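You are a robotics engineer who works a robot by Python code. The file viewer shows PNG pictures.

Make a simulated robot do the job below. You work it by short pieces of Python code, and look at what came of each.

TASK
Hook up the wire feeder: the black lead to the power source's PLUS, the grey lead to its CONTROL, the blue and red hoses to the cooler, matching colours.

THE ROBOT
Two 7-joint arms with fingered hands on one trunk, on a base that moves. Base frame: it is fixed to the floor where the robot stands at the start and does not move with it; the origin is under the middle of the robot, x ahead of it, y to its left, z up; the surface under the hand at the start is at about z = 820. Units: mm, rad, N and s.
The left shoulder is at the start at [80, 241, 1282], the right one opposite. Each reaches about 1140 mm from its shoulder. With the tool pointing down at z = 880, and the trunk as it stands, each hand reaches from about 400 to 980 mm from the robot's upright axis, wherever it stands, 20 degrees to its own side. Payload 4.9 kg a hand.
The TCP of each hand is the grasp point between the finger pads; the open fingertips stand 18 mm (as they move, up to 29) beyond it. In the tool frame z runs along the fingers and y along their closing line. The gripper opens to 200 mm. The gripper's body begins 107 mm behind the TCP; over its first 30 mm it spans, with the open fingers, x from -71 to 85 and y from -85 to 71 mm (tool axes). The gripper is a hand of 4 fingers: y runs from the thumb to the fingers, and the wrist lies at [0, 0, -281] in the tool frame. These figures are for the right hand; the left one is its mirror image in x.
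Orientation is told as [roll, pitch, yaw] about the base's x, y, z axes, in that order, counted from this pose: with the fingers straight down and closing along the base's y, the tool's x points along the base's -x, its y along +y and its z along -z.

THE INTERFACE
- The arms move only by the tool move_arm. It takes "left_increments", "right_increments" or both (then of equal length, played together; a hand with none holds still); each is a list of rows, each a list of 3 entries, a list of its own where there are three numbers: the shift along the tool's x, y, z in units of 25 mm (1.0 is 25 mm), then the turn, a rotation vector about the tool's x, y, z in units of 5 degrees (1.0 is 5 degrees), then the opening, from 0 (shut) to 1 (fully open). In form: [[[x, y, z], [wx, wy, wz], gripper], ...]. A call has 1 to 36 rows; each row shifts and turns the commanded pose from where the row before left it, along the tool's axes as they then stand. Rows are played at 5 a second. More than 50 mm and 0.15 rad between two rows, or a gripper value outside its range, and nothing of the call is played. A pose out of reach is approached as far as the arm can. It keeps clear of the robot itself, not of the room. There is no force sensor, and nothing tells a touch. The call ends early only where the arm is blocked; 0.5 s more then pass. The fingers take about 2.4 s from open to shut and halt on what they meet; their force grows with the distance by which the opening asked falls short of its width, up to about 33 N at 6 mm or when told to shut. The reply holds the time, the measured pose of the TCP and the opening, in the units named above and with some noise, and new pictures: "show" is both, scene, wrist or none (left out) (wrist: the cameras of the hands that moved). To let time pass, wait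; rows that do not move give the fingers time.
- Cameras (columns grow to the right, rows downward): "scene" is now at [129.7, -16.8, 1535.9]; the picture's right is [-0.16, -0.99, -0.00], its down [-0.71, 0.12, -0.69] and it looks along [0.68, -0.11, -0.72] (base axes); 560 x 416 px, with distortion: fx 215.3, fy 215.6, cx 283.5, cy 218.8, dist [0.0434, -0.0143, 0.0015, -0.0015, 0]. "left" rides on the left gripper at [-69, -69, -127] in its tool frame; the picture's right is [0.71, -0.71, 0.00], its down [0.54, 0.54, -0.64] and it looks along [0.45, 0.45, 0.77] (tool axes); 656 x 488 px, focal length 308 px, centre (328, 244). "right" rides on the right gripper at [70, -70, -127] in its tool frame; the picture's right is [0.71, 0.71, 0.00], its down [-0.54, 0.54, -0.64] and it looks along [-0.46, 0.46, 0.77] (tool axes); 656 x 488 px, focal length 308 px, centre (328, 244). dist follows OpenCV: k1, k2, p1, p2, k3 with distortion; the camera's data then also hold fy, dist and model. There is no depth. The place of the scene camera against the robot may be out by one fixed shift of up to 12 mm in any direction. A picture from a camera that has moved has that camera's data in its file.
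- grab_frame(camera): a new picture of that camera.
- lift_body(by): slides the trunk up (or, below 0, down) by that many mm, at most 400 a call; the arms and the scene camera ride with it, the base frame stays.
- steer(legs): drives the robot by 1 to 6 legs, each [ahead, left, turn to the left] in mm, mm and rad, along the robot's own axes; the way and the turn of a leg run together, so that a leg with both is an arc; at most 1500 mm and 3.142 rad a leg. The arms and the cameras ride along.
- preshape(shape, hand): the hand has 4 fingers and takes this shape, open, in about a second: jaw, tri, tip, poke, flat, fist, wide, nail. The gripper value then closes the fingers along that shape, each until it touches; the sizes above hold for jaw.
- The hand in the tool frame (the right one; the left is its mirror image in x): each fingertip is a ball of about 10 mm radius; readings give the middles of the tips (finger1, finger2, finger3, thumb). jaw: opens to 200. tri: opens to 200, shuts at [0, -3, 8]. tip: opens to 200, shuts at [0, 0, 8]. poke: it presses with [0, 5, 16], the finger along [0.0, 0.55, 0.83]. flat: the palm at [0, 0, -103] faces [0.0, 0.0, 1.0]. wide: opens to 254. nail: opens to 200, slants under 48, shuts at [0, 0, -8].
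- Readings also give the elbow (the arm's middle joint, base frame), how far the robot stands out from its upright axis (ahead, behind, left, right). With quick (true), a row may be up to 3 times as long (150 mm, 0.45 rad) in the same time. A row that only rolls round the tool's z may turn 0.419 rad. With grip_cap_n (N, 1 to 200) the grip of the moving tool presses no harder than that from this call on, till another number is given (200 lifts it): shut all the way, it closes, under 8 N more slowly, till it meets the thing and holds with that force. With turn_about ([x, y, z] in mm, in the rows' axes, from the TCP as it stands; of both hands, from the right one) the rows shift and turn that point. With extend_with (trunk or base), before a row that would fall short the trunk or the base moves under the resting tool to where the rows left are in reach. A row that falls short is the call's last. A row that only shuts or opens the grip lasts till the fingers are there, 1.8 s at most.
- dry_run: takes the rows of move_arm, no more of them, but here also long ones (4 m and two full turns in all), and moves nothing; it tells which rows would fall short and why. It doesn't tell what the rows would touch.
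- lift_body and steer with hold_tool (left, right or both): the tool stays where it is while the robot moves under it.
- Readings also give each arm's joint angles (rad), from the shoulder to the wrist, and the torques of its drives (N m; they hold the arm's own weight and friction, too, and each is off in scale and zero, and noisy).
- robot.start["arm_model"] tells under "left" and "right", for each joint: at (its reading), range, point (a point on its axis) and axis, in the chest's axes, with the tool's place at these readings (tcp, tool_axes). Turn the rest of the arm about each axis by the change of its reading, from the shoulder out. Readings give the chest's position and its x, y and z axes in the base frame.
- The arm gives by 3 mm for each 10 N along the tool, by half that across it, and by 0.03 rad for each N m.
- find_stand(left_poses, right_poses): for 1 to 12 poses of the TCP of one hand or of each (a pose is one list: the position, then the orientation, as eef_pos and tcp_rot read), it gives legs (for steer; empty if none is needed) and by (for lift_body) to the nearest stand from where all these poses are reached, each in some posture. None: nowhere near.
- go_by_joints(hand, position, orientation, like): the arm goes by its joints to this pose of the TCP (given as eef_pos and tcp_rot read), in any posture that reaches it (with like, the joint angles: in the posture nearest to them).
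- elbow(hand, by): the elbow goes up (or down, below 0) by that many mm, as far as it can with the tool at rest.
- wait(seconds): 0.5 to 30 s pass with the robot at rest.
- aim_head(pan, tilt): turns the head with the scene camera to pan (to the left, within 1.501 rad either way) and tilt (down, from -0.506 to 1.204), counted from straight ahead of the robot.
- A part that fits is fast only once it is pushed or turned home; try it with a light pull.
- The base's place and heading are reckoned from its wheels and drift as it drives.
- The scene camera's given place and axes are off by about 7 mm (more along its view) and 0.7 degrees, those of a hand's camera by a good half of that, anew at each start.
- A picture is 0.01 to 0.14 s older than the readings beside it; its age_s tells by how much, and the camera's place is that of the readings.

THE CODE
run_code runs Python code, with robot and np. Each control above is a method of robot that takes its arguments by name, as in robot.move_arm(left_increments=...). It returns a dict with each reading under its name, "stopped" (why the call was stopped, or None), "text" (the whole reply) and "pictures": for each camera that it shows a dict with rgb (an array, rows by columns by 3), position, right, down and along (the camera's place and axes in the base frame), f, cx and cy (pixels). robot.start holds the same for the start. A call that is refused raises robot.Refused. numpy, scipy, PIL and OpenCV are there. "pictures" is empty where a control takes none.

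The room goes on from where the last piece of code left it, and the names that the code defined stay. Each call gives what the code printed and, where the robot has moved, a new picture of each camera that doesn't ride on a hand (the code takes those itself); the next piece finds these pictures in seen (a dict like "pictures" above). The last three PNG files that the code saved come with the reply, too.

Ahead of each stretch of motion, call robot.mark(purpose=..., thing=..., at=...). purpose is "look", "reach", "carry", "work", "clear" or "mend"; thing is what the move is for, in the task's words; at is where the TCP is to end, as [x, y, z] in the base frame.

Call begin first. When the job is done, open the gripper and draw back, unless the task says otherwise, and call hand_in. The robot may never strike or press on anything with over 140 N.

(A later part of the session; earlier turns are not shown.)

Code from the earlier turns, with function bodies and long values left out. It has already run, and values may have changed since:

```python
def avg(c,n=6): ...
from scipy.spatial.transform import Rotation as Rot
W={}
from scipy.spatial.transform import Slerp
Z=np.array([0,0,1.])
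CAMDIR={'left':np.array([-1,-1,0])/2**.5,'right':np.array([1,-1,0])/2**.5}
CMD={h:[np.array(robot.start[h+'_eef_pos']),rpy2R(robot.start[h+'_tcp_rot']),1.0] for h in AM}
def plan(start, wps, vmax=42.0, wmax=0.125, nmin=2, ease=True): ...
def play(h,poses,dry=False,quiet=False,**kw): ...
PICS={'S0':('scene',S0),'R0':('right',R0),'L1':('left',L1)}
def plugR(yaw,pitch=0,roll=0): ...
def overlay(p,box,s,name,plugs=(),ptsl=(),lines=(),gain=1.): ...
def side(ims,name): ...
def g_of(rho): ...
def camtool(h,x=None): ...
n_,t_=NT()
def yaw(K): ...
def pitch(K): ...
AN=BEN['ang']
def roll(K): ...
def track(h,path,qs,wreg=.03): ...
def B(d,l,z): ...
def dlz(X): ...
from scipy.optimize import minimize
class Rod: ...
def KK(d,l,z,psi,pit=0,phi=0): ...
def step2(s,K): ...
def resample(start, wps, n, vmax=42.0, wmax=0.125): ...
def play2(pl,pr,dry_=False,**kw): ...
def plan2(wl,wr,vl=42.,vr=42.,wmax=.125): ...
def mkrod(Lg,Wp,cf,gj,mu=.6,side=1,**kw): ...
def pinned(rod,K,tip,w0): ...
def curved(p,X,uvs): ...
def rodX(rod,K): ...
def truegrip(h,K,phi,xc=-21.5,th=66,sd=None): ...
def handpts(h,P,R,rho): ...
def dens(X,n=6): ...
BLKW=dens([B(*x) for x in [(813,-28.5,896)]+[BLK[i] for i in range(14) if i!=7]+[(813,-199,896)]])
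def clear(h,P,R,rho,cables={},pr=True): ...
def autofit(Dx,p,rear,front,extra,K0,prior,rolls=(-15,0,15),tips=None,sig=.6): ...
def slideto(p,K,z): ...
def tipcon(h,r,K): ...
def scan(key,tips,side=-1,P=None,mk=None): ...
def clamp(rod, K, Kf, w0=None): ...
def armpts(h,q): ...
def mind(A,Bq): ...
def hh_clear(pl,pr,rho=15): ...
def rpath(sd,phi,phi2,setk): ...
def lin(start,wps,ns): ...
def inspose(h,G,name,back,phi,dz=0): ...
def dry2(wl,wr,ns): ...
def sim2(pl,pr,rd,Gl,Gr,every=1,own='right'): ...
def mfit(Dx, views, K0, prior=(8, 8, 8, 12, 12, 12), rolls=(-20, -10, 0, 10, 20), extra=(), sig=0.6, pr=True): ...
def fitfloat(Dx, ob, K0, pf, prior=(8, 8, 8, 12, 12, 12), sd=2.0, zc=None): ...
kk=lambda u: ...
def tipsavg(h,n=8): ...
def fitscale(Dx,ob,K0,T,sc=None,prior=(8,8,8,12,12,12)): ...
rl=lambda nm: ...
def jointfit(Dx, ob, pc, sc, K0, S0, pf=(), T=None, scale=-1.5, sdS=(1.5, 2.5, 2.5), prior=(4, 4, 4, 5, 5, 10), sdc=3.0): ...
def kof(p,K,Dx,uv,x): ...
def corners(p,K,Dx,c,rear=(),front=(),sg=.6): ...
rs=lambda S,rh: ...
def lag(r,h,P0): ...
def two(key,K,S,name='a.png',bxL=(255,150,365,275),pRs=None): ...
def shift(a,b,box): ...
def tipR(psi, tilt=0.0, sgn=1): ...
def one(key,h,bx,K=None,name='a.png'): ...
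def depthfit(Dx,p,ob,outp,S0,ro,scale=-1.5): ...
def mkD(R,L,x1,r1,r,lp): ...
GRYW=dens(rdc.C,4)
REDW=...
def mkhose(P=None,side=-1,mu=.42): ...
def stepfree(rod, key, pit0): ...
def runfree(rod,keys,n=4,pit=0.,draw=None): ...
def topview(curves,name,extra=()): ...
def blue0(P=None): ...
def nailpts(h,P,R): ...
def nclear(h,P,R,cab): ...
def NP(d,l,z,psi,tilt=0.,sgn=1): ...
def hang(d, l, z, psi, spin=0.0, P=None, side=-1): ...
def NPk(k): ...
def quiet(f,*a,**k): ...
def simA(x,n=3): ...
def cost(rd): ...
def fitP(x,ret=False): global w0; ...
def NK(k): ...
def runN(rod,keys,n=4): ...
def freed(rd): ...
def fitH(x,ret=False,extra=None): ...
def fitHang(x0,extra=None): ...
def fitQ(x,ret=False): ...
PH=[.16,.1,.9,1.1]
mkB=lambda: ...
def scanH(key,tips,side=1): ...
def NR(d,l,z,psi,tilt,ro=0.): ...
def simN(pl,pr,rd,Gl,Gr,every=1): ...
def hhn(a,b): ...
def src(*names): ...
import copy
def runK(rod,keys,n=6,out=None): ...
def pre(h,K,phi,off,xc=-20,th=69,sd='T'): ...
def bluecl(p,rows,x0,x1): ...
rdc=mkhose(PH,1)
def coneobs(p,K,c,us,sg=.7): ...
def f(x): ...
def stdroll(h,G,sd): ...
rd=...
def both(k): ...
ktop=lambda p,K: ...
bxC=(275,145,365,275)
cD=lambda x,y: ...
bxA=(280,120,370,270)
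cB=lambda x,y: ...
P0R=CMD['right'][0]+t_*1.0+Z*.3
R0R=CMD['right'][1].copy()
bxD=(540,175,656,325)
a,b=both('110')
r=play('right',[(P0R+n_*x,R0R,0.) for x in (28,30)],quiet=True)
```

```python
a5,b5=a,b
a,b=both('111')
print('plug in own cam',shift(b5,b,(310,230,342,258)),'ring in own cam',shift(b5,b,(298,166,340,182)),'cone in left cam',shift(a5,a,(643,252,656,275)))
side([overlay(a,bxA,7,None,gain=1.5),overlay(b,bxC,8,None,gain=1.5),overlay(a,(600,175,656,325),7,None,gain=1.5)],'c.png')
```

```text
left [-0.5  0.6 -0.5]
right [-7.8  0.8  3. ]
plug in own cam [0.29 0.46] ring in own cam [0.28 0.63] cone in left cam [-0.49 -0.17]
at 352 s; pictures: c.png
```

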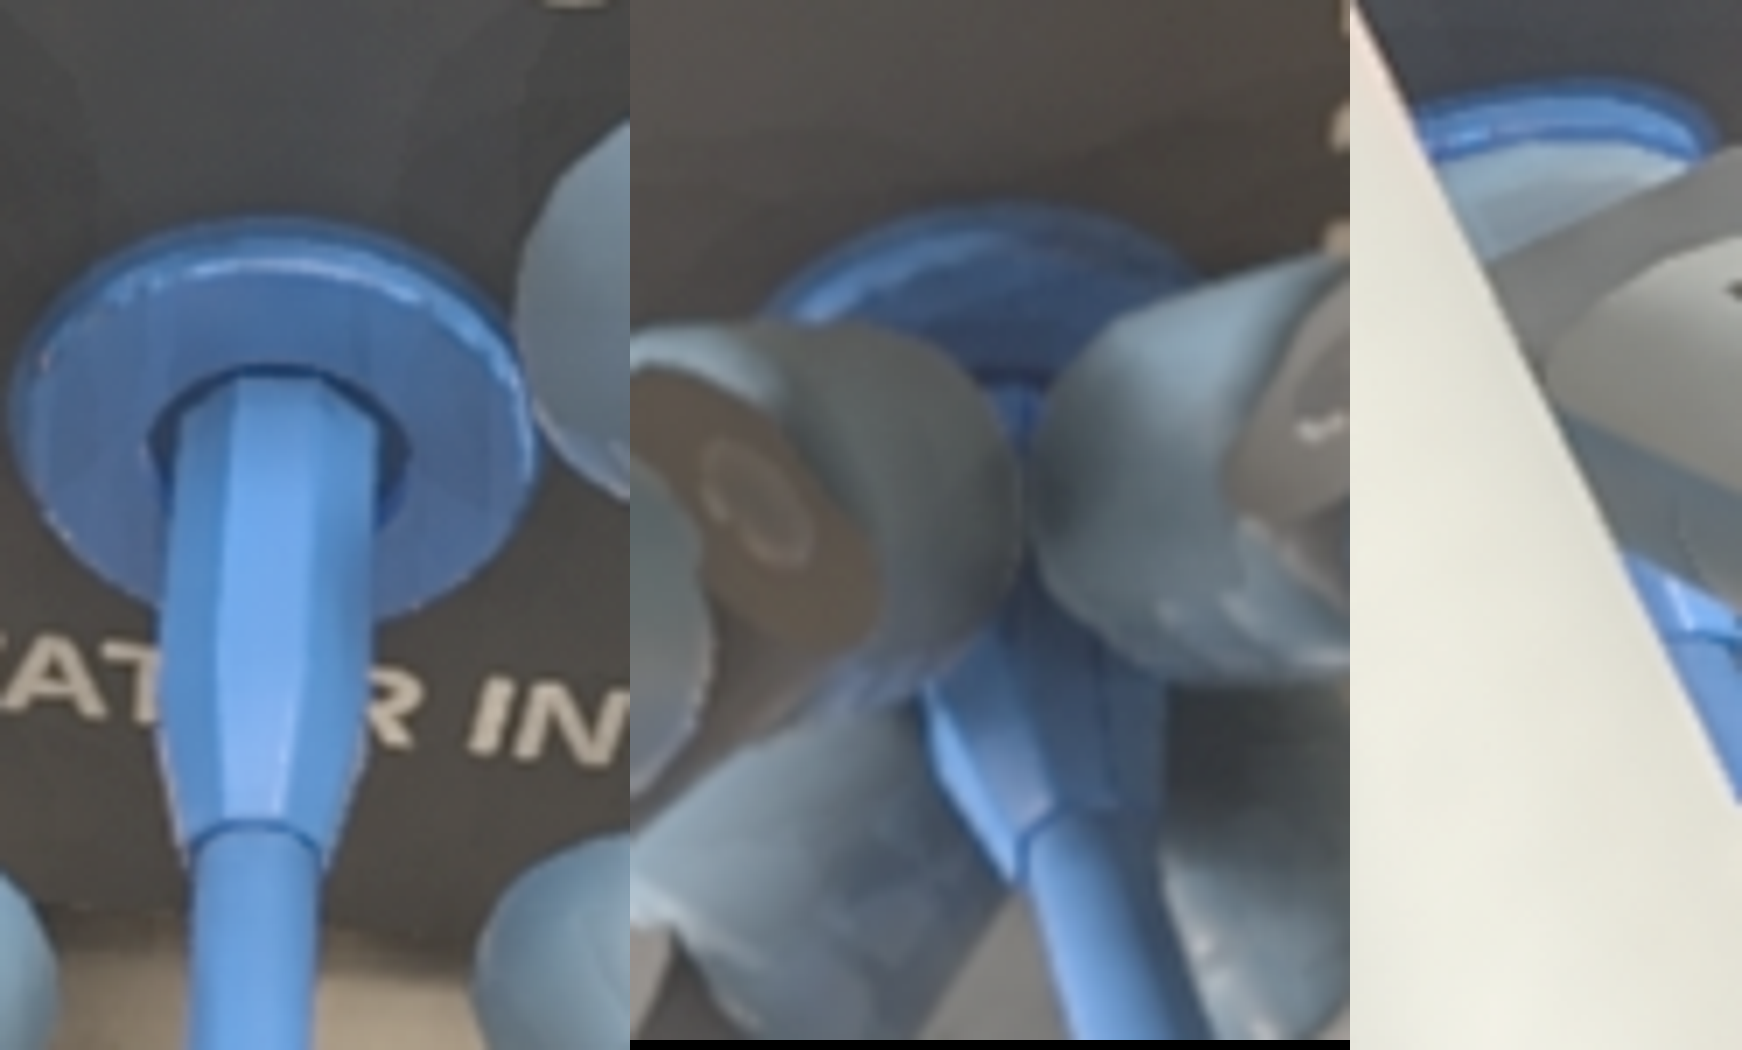

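```python
rdB=copy.deepcopy(rd);KbL=(W['f_in'],plugR(AN,0,-52));KbR=(W['c_sup'],plugR(AN,0,44))
rdB=copy.deepcopy(rdc);clamp(rdB,KbR,KbL);clamp(rdB,KbR,KbL)
BLUW=dens(np.r_[[W['c_sup']],rdB.C,[W['f_in']]],3);print(dlz(BLUW).round()[::6])
pS=avg('scene',4);PICS['S111']=('scene',pS)
print(dlz(REDW).round()[::max(1,len(REDW)//14)],len(REDW))
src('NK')
overlay(pS,(140,230,330,350),8,'a.png',ptsl=np.r_[REDW[::3],BLUW[::3],BLKW[::6]])
```

```text
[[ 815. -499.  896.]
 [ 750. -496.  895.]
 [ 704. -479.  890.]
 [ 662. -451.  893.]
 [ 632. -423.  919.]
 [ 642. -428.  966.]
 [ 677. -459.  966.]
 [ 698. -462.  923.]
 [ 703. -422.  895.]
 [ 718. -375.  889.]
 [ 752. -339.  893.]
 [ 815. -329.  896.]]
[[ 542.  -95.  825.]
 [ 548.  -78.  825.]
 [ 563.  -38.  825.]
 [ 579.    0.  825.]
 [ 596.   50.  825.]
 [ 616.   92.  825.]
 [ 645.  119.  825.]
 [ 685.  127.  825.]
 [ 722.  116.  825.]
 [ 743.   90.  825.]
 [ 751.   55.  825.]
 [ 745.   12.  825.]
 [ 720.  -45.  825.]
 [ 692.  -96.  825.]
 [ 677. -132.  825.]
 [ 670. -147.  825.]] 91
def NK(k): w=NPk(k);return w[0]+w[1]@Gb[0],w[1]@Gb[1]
at 352 s; pictures: a.png
```

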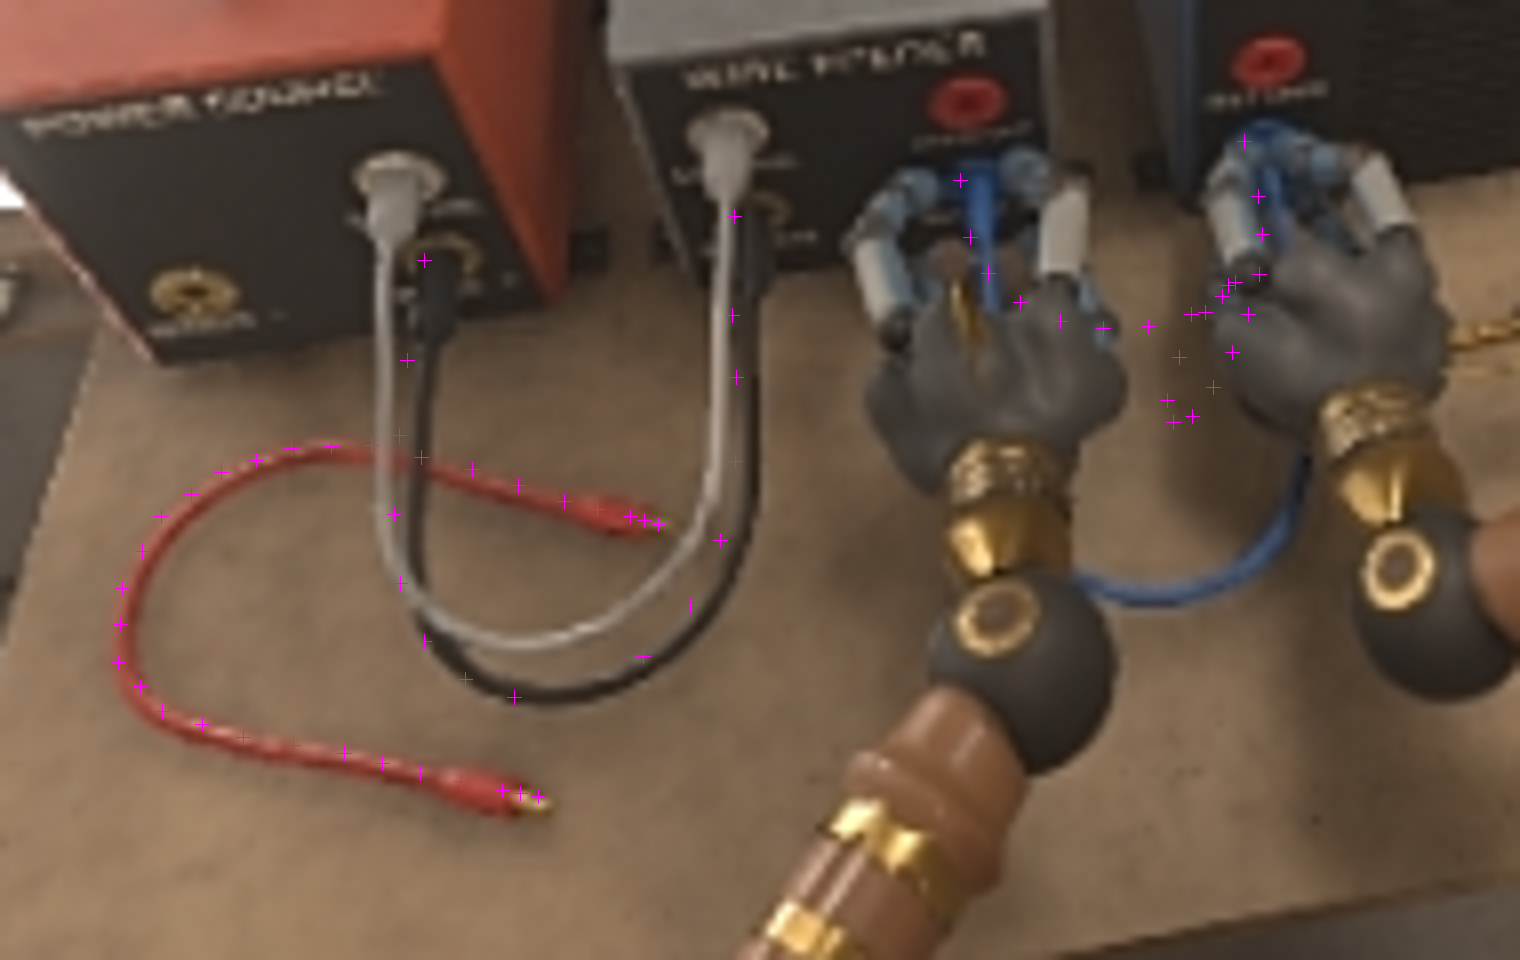

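```python
rdB=mkhose(PH,1);clamp(rdB,(W['c_sup'],plugR(AN,0,0)),(W['f_in'],plugR(AN,0,0)),np.zeros((21,3)));clamp(rdB,(W['c_sup'],plugR(AN,0,25)),(W['f_in'],plugR(AN,0,-25)));clamp(rdB,KbR,KbL)
BLUW=dens(np.r_[[W['c_sup']],rdB.C,[W['f_in']]],3);print(dlz(BLUW).round()[::6])
RQ=dlz(REDW)[:,:2]
seg=np.linalg.norm(np.diff(RQ,axis=0),axis=1);sarc=np.r_[0,np.cumsum(seg)];wgt=np.gradient(sarc)*np.where((sarc<56)|(sarc>sarc[-1]-56),1.8,1)
print('len',sarc[-1],'CoM',(RQ*wgt[:,None]).sum(0)/wgt.sum())
def dragU(s_,mv,n=30):
    X=RQ.copy();i=int(np.abs(sarc-s_).argmin())
    for _ in range(n):
        rel=X-X[i];J=np.c_[-rel[:,1],rel[:,0]];v=np.array(mv)/n
        w=minimize(lambda w:(wgt*np.sqrt(((v+w[0]/100*J)**2).sum(1)+1e-4)).sum(),[0.],method='Nelder-Mead').x[0]/100
        X=X[i]+v+rel@np.array([[np.cos(w),np.sin(w)],[-np.sin(w),np.cos(w)]])
    return X,RQ[i]
outs=[]
for s_,mv in ((110,(-85,15)),(130,(-90,30)),(150,(-100,40)),(130,(-100,0))):
    X,p_=dragU(s_,mv);hd=np.degrees(np.arctan2(*(X[0]-X[10])[::-1]));print(s_,mv,'at',p_.round(),'tip',X[0].round(),'head %.0f'%hd,'r2',X[-1].round(),'min d %.0f max l %.0f'%(X[:,0].min(),X[:,1].max()));outs.append(np.c_[X,np.full(len(X),825)])
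topview(outs,'a.png',[(dlz(REDW),(255,0,0)),(dlz(BLUW),(0,0,255))])
qR=np.array(r['right_joint angles'])
for psi in (-100,-85):
  for sg in (1,-1):
    w=NP(490,-25,821,psi,0,sg);wm=NP(520,-300,1020,psi+(30 if sg>0 else 0),0,sg)
    path=[(p[0],p[1]) for p in lin(CMD['right'],[wm,w],[12,8])];tr=track('right',path,qR)
    print(psi,sg,tr[-1][0].round(2),'mg %.2f e %.1f'%(min(t[1] for t in tr),max(t[2] for t in tr)),dlz(tr[-1][3]).round(),nclear('right',w[0],w[1],{'loops':np.r_[BLKW,GRYW]}),'cam',dlz(w[0]+w[1]@camtool('right')['position']).round())
```

```text
[[ 815. -499.  896.]
 [ 750. -499.  894.]
 [ 702. -496.  882.]
 [ 656. -492.  861.]
 [ 613. -480.  840.]
 [ 585. -441.  827.]
 [ 585. -392.  825.]
 [ 614. -353.  835.]
 [ 657. -340.  856.]
 [ 702. -335.  877.]
 [ 750. -331.  892.]
 [ 815. -329.  896.]]
len 609.0404744520159 CoM [656.78  -0.3 ]
110 (-85, 15) at [582.   8.] tip [454. -79.] head -112 r2 [ 581. -134.] min d 454 max l 139
130 (-90, 30) at [588.  25.] tip [454. -66.] head -109 r2 [ 582. -116.] min d 454 max l 158
150 (-100, 40) at [593.  42.] tip [457. -60.] head -104 r2 [590. -97.] min d 457 max l 177
130 (-100, 0) at [588.  25.] tip [ 464. -101.] head -100 r2 [ 599. -129.] min d 464 max l 143
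-100 1 [-0.3   0.93 -1.64  1.28  0.96 -1.34 -1.3 ] mg 0.21 e 0.0 [ 496. -423. 1211.] {'bench': -18, 'loops': 26} cam [ 545. -107.  941.]
-100 -1 [ 1.37 -0.81 -1.68  1.28 -0.81 -1.44  0.66] mg 0.19 e 0.1 [ 144. -240. 1175.] {'bench': -18, 'loops': 31} cam [435.  57. 941.]
-85 1 [-0.31  1.01 -1.76  1.28  1.07 -1.26 -1.51] mg 0.21 e 0.0 [ 513. -414. 1238.] {'bench': -18, 'loops': 18} cam [564. -90. 941.]
-85 -1 [ 1.37 -0.81 -1.68  1.28 -0.81 -1.44  0.39] mg 0.19 e 0.1 [ 144. -240. 1175.] {'bench': -18, 'loops': 42} cam [416.  40. 941.]
at 352 s; pictures: a.png
```

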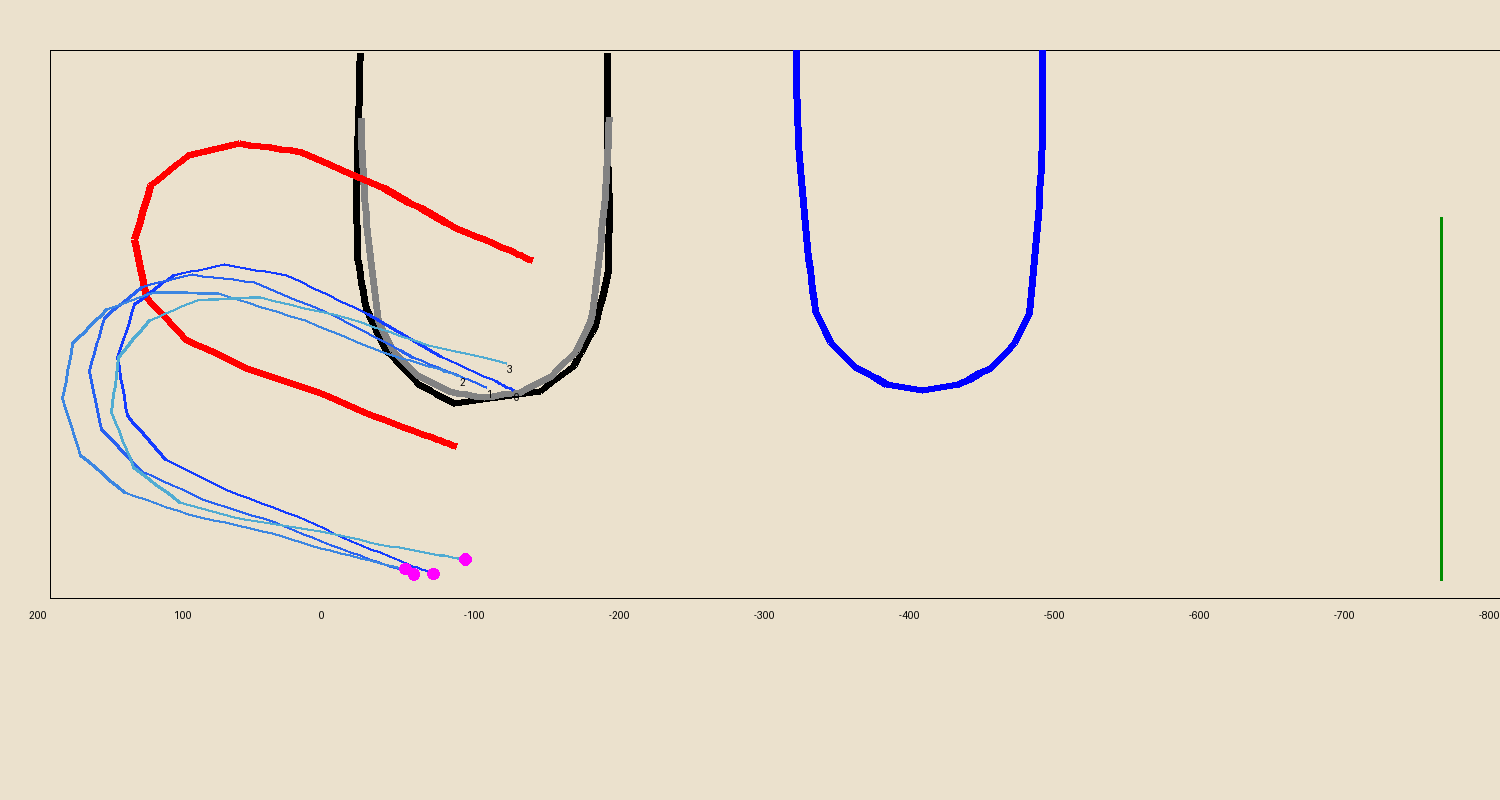

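```python
X,_=dragU(130,(-82,5));hd=np.degrees(np.arctan2(*(X[0]-X[10])[::-1]));sh=X[0]-16*np.array([np.cos(np.radians(hd)),np.sin(np.radians(hd))]);print(sh,hd,X[-1])
kr0=(sh[0],sh[1],828.5,hd,0,0)
rr0=mkhose(PH,1);pinned(rr0,KK(*kr0),B(*X[-1],826),np.zeros((21,3)));rr0.step(KK(*kr0));print(dlz(rr0.X).round()[::3])
LOOPS=np.r_[BLKW,GRYW,BLUW]
def runR(rod,keys,n=6,draw=None):
    for k0,k1 in zip(keys[:-1],keys[1:]):
        mb=mu=1e9
        for t in np.linspace(0,1,n+1)[1:]:
            k=np.array(k0,float)*(1-t)+np.array(k1,float)*t;K=KK(*k);rod.step(K);Xd=dens(rod.X,3);mb=min(mb,mind(Xd,np.r_[BLKW,GRYW])-8.5);mu=min(mu,mind(Xd,BLUW)-8)
        Kf=rodX(rod,K);print(k1,'free',dlz(Kf[0]).round(),'head %.0f pitch %.0f roll %.0f'%(yaw(Kf)-AN,pitch(Kf),roll(Kf)),'M',rod.M.round(3),'N %.2f loops %.0f blue %.0f'%(rod.prev[1].sum(),mb,mu))
        if draw is not None: draw.append(dlz(rod.X))
    return Kf
dr=[];r_=copy.deepcopy(rr0)
runR(r_,[kr0,(470,-80,880,-100,8,0),(450,-120,980,-95,22,0),(440,-180,1100,-90,38,0),(440,-260,1220,-85,52,0),(450,-340,1290,-80,60,0),(470,-400,1320,-75,62,0)],draw=dr)
topview(dr,'a.png',[(dlz(rr0.X),(255,0,0)),(dlz(BLUW),(0,0,255))])
```

```text
[479.45 -79.27] -102.67750643139577 [ 609.59 -129.86]
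[[ 488.  -40.  828.]
 [ 506.   33.  826.]
 [ 528.  105.  825.]
 [ 589.  144.  825.]
 [ 654.  112.  825.]
 [ 661.   40.  825.]
 [ 640.  -32.  826.]
 [ 622.  -92.  828.]
 [ 610. -130.  829.]]
(470, -80, 880, -100, 8, 0) free [ 615. -120.  829.] head -106 pitch 2 roll -3 M [-0.   -0.02 -0.01] N 0.39 loops 39 blue 205
(450, -120, 980, -95, 22, 0) free [ 638. -133.  828.] head -82 pitch 1 roll -22 M [-0.01 -0.02 -0.  ] N 0.30 loops 36 blue 189
(440, -180, 1100, -90, 38, 0) free [ 673. -131.  829.] head -34 pitch 1 roll -61 M [-0.01 -0.03  0.01] N 0.21 loops 35 blue 185
(440, -260, 1220, -85, 52, 0) free [ 660. -131.  829.] head 9 pitch -17 roll -81 M [-0.   -0.03  0.01] N 0.08 loops 8 blue 197
(450, -340, 1290, -80, 60, 0) free [ 608. -206.  833.] head 19 pitch -35 roll -80 M [-0.   -0.03  0.01] N 0.05 loops 7 blue 130
(470, -400, 1320, -75, 62, 0) free [ 594. -280.  834.] head 20 pitch -45 roll -81 M [-0.   -0.03  0.01] N 0.03 loops 50 blue 67
at 352 s; pictures: a.png
```

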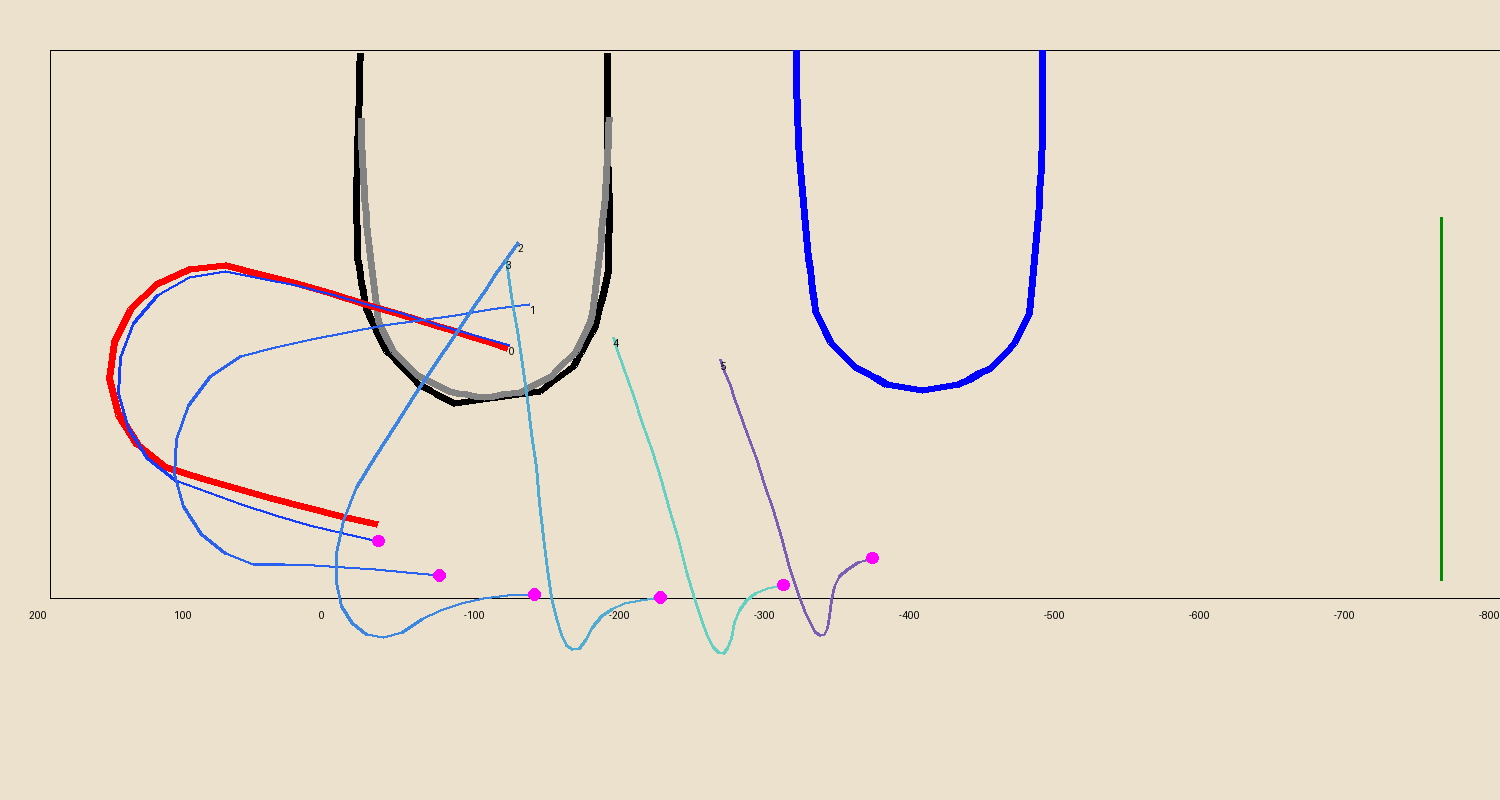

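```python
def RN(k,lagp=10,sg=1,xp=-15):
    # nail hand for a plug pose key; the hand tilts a little less than the plug
    K=KK(*k);t=max(k[4]-lagp*min(1,k[4]/40),0);R=plugR(AN+k[3],t,k[5])@np.diag([1.,-1,-1])
    if sg<0: R=R@np.diag([-1.,-1,1])
    return (K[0]+K[1][:,0]*xp+R[:,2]*7.5,R,0.)
q0=np.array([-0.3,0.93,-1.64,1.28,0.96,-1.34,-1.3])
def testR(keys,name=None):
    dr=[];r_=copy.deepcopy(rr0);Kf=runR(r_,[kr0]+keys,draw=dr)
    ps=lin(RN(kr0),[RN(k) for k in keys],[4]*len(keys));tr=track('right',[p[:2] for p in [RN(kr0)]*3+ps],q0)[3:]
    for j in range(3,len(ps),4): print('   q',tr[j][0].round(2),'mg %.2f e %.1f'%(tr[j][1],tr[j][2]),'elbow',dlz(tr[j][3]).round(),'wrist',dlz(ps[j][0]-ps[j][1][:,2]*281).round(),nclear('right',*ps[j][:2],{'loops':LOOPS}))
    if name: topview(dr,name,[(dlz(rr0.X),(255,0,0)),(dlz(BLUW),(0,0,255))])
    return r_,Kf,tr
keysA=[(465,-100,880,-100,6,0),(450,-190,960,-90,15,0),(470,-300,1040,-72,25,0),(520,-400,1120,-50,35,0),(580,-450,1220,-20,48,0),(620,-440,1300,5,58,0),(625,-430,1335,15,62,0)]
rA,KA,trA=testR(keysA,'a.png')
```

```text
(465, -100, 880, -100, 6, 0) free [ 619. -124.  829.] head -102 pitch 2 roll -4 M [-0.   -0.02 -0.01] N 0.38 loops 39 blue 200
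(450, -190, 960, -90, 15, 0) free [ 682. -138.  828.] head -61 pitch 1 roll -20 M [-0.   -0.03 -0.  ] N 0.31 loops 28 blue 182
(470, -300, 1040, -72, 25, 0) free [ 697. -126.  828.] head -16 pitch 0 roll -44 M [-0.01 -0.03  0.  ] N 0.25 loops 35 blue 185
(520, -400, 1120, -50, 35, 0) free [ 661. -142.  828.] head 32 pitch 0 roll -76 M [-0.01 -0.04  0.  ] N 0.12 loops 37 blue 146
(580, -450, 1220, -20, 48, 0) free [ 611. -219.  829.] head 56 pitch -18 roll -82 M [-0.01 -0.04  0.  ] N 0.08 loops 43 blue 74
(620, -440, 1300, 5, 58, 0) free [ 584. -275.  833.] head 76 pitch -39 roll -87 M [-0.01 -0.03  0.01] N 0.04 loops 58 blue 55
(625, -430, 1335, 15, 62, 0) free [ 561. -310.  835.] head 90 pitch -50 roll -88 M [-0.01 -0.03  0.01] N 0.01 loops 100 blue 52
   q [-0.16  0.96 -1.69  1.54  0.99 -1.53 -1.19] mg 0.48 e 0.0 elbow [ 521. -470. 1221.] wrist [ 471.  -64. 1151.] {'bench': 30, 'loops': 35}
   q [-0.03  1.13 -1.81  1.84  1.15 -1.67 -1.2 ] mg 0.34 e 0.0 elbow [ 566. -517. 1280.] wrist [ 450. -122. 1224.] {'bench': 92, 'loops': 98}
   q [ 0.08  1.42 -1.94  2.13  1.31 -1.66 -1.35] mg 0.35 e 0.0 elbow [ 609. -566. 1399.] wrist [ 439. -203. 1293.] {'bench': 154, 'loops': 160}
   q [ 0.24  1.68 -1.99  2.38  1.29 -1.66 -1.68] mg 0.19 e 0.1 elbow [ 610. -639. 1514.] wrist [ 434. -298. 1357.] {'bench': 216, 'loops': 233}
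   q [ 0.46  1.85 -1.89  2.57  1.07 -1.69 -2.22] mg 0.00 e 13.1 elbow [ 573. -726. 1594.] wrist [ 412. -389. 1424.] {'bench': 292, 'loops': 301}
   q [ 0.72  1.9  -1.69  2.57  0.92 -1.47 -2.8 ] mg 0.00 e 48.9 elbow [ 515. -816. 1620.] wrist [ 410. -458. 1470.] {'bench': 355, 'loops': 335}
   q [ 0.87  2.02 -1.63  2.57  0.92 -1.17 -2.97] mg 0.00 e 58.0 elbow [ 460. -849. 1675.] wrist [ 410. -488. 1490.] {'bench': 384, 'loops': 355}
at 352 s; pictures: a.png
```

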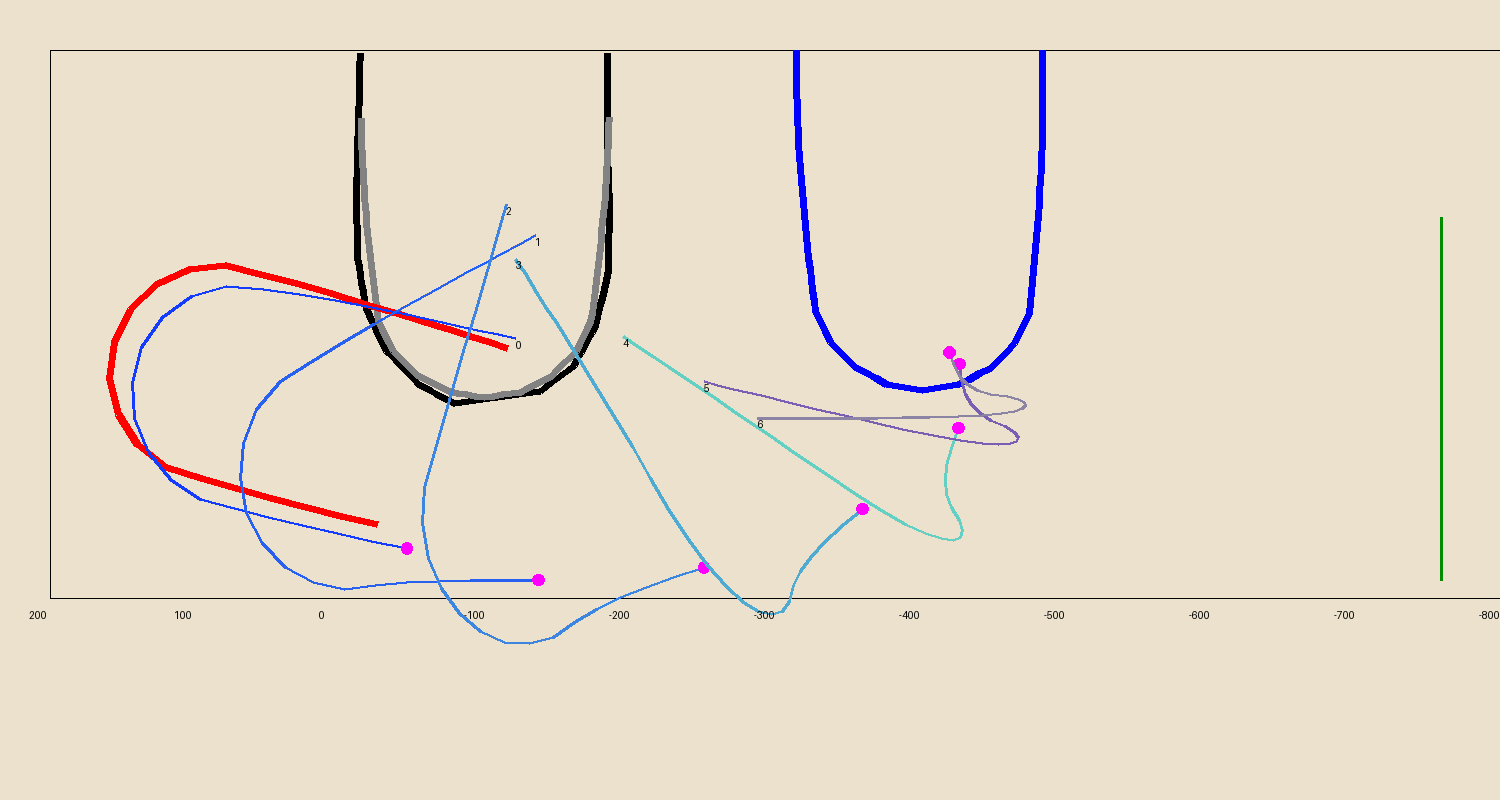

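```python
import linecache
ks=[k for k in linecache.cache if str(k).startswith('code')]
ks.sort(key=lambda s:int(s[4:]) if s[4:].isdigit() else 0)
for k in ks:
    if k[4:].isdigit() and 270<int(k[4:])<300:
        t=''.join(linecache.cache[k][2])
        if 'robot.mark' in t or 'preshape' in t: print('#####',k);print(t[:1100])
```

```text
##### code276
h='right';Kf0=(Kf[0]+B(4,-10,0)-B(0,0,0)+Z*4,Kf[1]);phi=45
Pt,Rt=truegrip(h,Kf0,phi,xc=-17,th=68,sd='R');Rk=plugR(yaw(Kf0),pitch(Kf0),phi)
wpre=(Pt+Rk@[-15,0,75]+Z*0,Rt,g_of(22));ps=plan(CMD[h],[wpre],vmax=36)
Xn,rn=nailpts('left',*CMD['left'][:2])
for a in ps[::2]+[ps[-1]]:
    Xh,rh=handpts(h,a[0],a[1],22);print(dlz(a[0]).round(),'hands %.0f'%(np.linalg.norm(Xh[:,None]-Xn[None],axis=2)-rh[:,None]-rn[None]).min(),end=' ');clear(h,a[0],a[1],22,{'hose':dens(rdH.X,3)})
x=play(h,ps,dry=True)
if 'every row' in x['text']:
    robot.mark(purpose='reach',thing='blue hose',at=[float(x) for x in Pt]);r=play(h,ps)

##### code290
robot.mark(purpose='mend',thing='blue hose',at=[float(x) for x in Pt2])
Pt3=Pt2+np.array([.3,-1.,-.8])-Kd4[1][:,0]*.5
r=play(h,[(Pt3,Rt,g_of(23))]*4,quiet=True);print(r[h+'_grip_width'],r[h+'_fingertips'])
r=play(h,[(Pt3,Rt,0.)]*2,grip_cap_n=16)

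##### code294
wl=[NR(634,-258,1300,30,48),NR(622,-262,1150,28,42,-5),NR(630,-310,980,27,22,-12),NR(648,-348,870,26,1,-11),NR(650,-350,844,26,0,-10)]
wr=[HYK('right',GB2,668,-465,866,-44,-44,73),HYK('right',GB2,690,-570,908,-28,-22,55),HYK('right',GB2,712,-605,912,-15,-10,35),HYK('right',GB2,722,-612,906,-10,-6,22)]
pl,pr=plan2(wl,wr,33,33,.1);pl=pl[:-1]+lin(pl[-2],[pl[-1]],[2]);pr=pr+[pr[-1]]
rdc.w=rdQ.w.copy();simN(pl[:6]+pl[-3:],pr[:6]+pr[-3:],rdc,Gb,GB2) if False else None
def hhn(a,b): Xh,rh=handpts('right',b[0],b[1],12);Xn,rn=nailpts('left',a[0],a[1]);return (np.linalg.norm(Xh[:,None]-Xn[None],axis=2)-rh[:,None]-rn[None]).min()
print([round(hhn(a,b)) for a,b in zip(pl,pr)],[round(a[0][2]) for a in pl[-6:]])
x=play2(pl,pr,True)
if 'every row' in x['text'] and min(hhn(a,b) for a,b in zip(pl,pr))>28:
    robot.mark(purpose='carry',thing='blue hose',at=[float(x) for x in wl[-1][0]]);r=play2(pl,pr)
at 352 s; pictures: none, as the robot has not moved
```

```python
def vertR(h,az,tilt=0.,taz=0.):
    # fingers down, camera toward azimuth az (bench); wrist leaning by tilt toward azimuth taz
    c=np.cos(np.radians(az))*n_+np.sin(np.radians(az))*t_;z=-Z;ez=np.array([0,0,1.]);ct=CAMDIR[h]
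    R=np.c_[c,np.cross(z,c),z]@np.c_[ct,np.cross(ez,ct),ez].T;u=np.cos(np.radians(taz))*n_+np.sin(np.radians(taz))*t_
    return Rot.from_rotvec(np.cross(Z,u)*np.radians(tilt)).as_matrix()@R
for s_,mv in ((150,(-88,0)),(150,(-85,10)),(140,(-84,6))):
    X,p_=dragU(s_,mv);hd=np.degrees(np.arctan2(*(X[0]-X[10])[::-1]));u=np.array([np.cos(np.radians(hd)),np.sin(np.radians(hd))]);pp=X[0]-31*u;w=NP(*pp,828.5,hd,0,-1)
    print(s_,mv,p_.round(),'tip',X[0].round(),'pinch',pp.round(),'head %.0f'%hd,nclear('right',w[0],w[1],{'loops':LOOPS}))
Rd=vertR('left',90,22,100);TS=np.array([[10,0,8],[0,10,8],[-10,0,8],[0,-10,8.]])
def dragpose(d,l,h_):
    T=TS@Rd.T;j=np.argmin(T[:,2]*3+T@n_);return (B(d,l,821+h_+10)-T[j],Rd,0.)
print(dlz(dragpose(620,42,1.5)[0]+TS@Rd.T).round(1))
g27=g_of(27);Pc,Rc=CMD['left'][:2]
Rm1=Slerp([0,1],Rot.from_matrix([Rc,Rd]))
wl=[(Pc-n_*22+Z*45,Rc,g27),(B(715,-300,1030),Rm1(.2).as_matrix(),.25),(B(645,-130,1050),Rm1(.62).as_matrix(),.12),(B(625,35,985),Rm1(.95).as_matrix(),0.02),dragpose(622,42,55)]
pl=plan(CMD['left'],wl,40,.125);print(len(pl))
for p in pl:
    rho=(p[2]*100+10)/2**.5;c_=clear('left',p[0],p[1],rho,{'grey':GRYW,'blue':BLUW},False);print(dlz(p[0]).round(),{k:round(v) for k,v in c_.items()},'hh %.0f'%hh_clear(p,CMD['right'],rho))
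for p in (dragpose(622,42,1.5),dragpose(580,44,1.5),dragpose(520,48,1.5)): clear('left',p[0],p[1],7,{'grey':GRYW})
x=play('left',pl+lin(pl[-1],[dragpose(622,42,1.5),dragpose(520,48,1.5)],[2,3]),True)
```

```text
150 (-88, 0) [593.  42.] tip [ 490. -104.] pinch [493. -73.] head -95 {'bench': -10, 'loops': 4}
150 (-85, 10) [593.  42.] tip [486. -93.] pinch [491. -62.] head -98 {'bench': -10, 'loops': 10}
140 (-84, 6) [590.  33.] tip [482. -96.] pinch [487. -65.] head -100 {'bench': -10, 'loops': 12}
[[633.9  29.  838.6]
 [619.8  28.9 837.7]
 [620.   42.  832.5]
 [634.1  42.2 833.4]]
22
[ 775. -331.  912.] {'bench': 39, 'box': 16, 'grey': 61, 'blue': 12, 'black': 74} hh 53
[ 760. -330.  942.] {'bench': 68, 'box': 31, 'grey': 67, 'blue': 15, 'black': 71} hh 61
[ 745. -324.  976.] {'bench': 104, 'box': 44, 'grey': 75, 'blue': 46, 'black': 78} hh 57
[ 734. -316. 1002.] {'bench': 132, 'box': 53, 'grey': 76, 'blue': 73, 'black': 94} hh 65
[ 724. -308. 1020.] {'bench': 154, 'box': 59, 'grey': 83, 'blue': 94, 'black': 109} hh 81
[ 713. -298. 1031.] {'bench': 167, 'box': 69, 'grey': 83, 'blue': 110, 'black': 117} hh 98
[ 701. -283. 1036.] {'bench': 174, 'box': 80, 'grey': 79, 'blue': 124, 'black': 116} hh 117
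[ 690. -264. 1040.] {'bench': 180, 'box': 91, 'grey': 73, 'blue': 137, 'black': 115} hh 140
[ 679. -241. 1044.] {'bench': 186, 'box': 101, 'grey': 68, 'blue': 152, 'black': 114} hh 166
[ 670. -216. 1046.] {'bench': 191, 'box': 111, 'grey': 67, 'blue': 170, 'black': 115} hh 193
[ 661. -189. 1048.] {'bench': 195, 'box': 120, 'grey': 72, 'blue': 190, 'black': 120} hh 222
[ 653. -161. 1049.] {'bench': 199, 'box': 129, 'grey': 82, 'blue': 212, 'black': 129} hh 252
[ 646. -133. 1050.] {'bench': 202, 'box': 140, 'grey': 95, 'blue': 236, 'black': 140} hh 282
[ 640. -103. 1048.] {'bench': 203, 'box': 141, 'grey': 93, 'blue': 259, 'black': 153} hh 313
[ 635.  -72. 1042.] {'bench': 199, 'box': 142, 'grey': 80, 'blue': 284, 'black': 143} hh 345
[ 631.  -39. 1034.] {'bench': 191, 'box': 139, 'grey': 70, 'blue': 310, 'black': 133} hh 378
[ 628.   -8. 1022.] {'bench': 179, 'box': 138, 'grey': 66, 'blue': 335, 'black': 126} hh 410
[ 625.   21. 1006.] {'bench': 163, 'box': 138, 'grey': 64, 'blue': 356, 'black': 118} hh 439
[625.  36. 977.] {'bench': 135, 'box': 139, 'grey': 60, 'blue': 363, 'black': 98} hh 454
[626.  38. 939.] {'bench': 97, 'box': 139, 'grey': 49, 'blue': 354, 'black': 70} hh 454
[628.  39. 910.] {'bench': 68, 'box': 138, 'grey': 40, 'blue': 348, 'black': 54} hh 453
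[628.  38. 896.] {'bench': 55, 'box': 137, 'grey': 37, 'blue': 345, 'black': 49} hh 453
{'bench': 1.6, 'box': 136.9, 'grey': 48.3, 'black': 32.8}
{'bench': 1.6, 'box': 178.9, 'grey': 48.9, 'black': 43.5}
{'bench': 1.6, 'box': 238.9, 'grey': 71.2, 'black': 71.9}
27 ['every row is in reach']
at 352 s; pictures: scene
```

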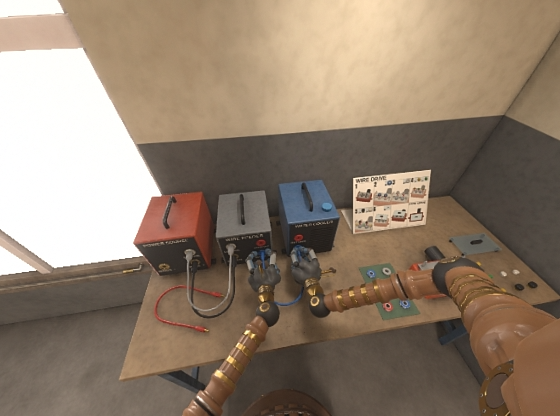

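```python
print(dlz(BLKW)[np.argsort(dlz(BLKW)[:,0])[:40:5]].round())
for s_,mv in ((150,(-92,32)),(160,(-98,33)),(170,(-105,36)),(160,(-102,28)),(150,(-86,36))):
    X,p_=dragU(s_,mv);hd=np.degrees(np.arctan2(*(X[0]-X[10])[::-1]));u=np.array([np.cos(np.radians(hd)),np.sin(np.radians(hd))]);pp=X[0]-31*u;w=NP(*pp,828.5,hd,0,-1)
    print(s_,mv,p_.round(),'tip',X[0].round(),'pinch',pp.round(),'head %.0f'%hd,'max l %.0f'%X[:,1].max(),nclear('right',w[0],w[1],{'loops':LOOPS}))
```

```text
[[ 571.  -93.  873.]
 [ 576.  -85.  873.]
 [ 580.  -77.  872.]
 [ 589.  -65.  871.]
 [ 596.  -58.  871.]
 [ 607. -181.  882.]
 [ 617.  -42.  871.]
 [ 632. -192.  887.]]
150 (-92, 32) [593.  42.] tip [468. -68.] pinch [475. -38.] head -103 max l 170 {'bench': -10, 'loops': 34}
160 (-98, 33) [599.  57.] tip [481. -71.] pinch [484. -40.] head -97 max l 178 {'bench': -10, 'loops': 27}
170 (-105, 36) [603.  64.] tip [484. -70.] pinch [486. -39.] head -94 max l 184 {'bench': -10, 'loops': 28}
160 (-102, 28) [599.  57.] tip [482. -77.] pinch [484. -46.] head -95 max l 175 {'bench': -10, 'loops': 25}
150 (-86, 36) [593.  42.] tip [469. -63.] pinch [477. -33.] head -105 max l 171 {'bench': -10, 'loops': 34}
at 352 s; pictures: none, as the robot has not moved
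```

```python
wl[-1]=dragpose(623,37,55)
pl=plan(CMD['left'],wl,40,.125)
pr=[(P0R+n_*x,R0R,0.) for x in (27,24,21,19,17)];pr+=[pr[-1]]*(len(pl)-len(pr))
robot.mark(purpose='reach',thing='red hose',at=[float(v) for v in dragpose(622,35,1.5)[0]])
r=play2(pl,pr);lag(r,'right',P0R)
```

```text
left t 363.1 stopped None pos [600.6 175.7 897.7] err [-1.2  -0.46  1.21] rot err deg [ 0.13 -0.08  0.02] w 0.3
  q [1.634, 0.51, -1.543, 1.85, 0.904, -1.719, -2.224] elbow [156.7, 178.6, 1090.8] chest z 1478.8
  tips [[-8.7, 1.1, 9.2], [0.3, 10.8, 8.9], [9.1, 0.0, 8.9], [-0.3, -8.5, 9.1]]
right t 363.1 stopped None pos [ 876.6 -307.7  897.1] err [5.13 0.55 0.74] rot err deg [-0.27  0.01 -0.24] w 13.1
  q [0.866, 1.011, -2.445, 1.707, -0.824, -1.265, -0.208] elbow [594.4, -707.1, 1216.0] chest z 1478.8
  tips [[14.9, 0.5, 7.6], [0.9, 14.3, 7.4], [-11.8, 0.5, 6.7], [0.6, -14.1, 6.2]]
t 363.1 cmd 17.0 reached d,l,z [22.1 -0.6  0.7] rot [-0.3  0.  -0.2] w 13.1 [[14.9, 0.5, 7.6], [0.9, 14.3, 7.4], [-11.8, 0.5, 6.7], [0.6, -14.1, 6.2]] None
at 363 s; pictures: scene
```

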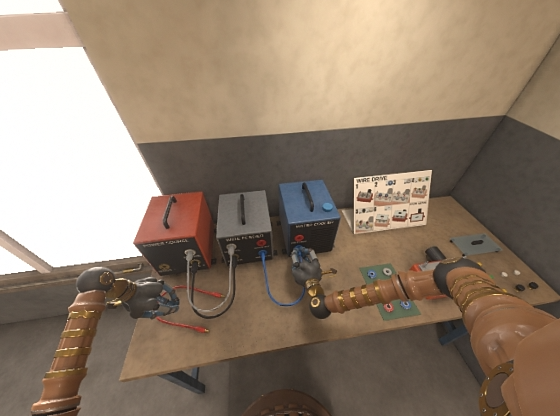

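```python
a6,b6=a,b
a,b=both('112')
print('plug in own cam',shift(b6,b,(310,230,342,258)),'ring in own cam',shift(b6,b,(298,166,340,182)))
side([overlay(a,(0,0,656,488),1.8,None,ptsl=REDW[::3],gain=1.2),overlay(b,bxC,6.7,None,gain=1.5)],'a.png')
```

```text
left [-0.2 -0.8  0.5]
right [4.6 0.5 3.5]
plug in own cam [-0.5  -1.32] ring in own cam [ 0.05 -1.08]
at 363 s; pictures: a.png
```

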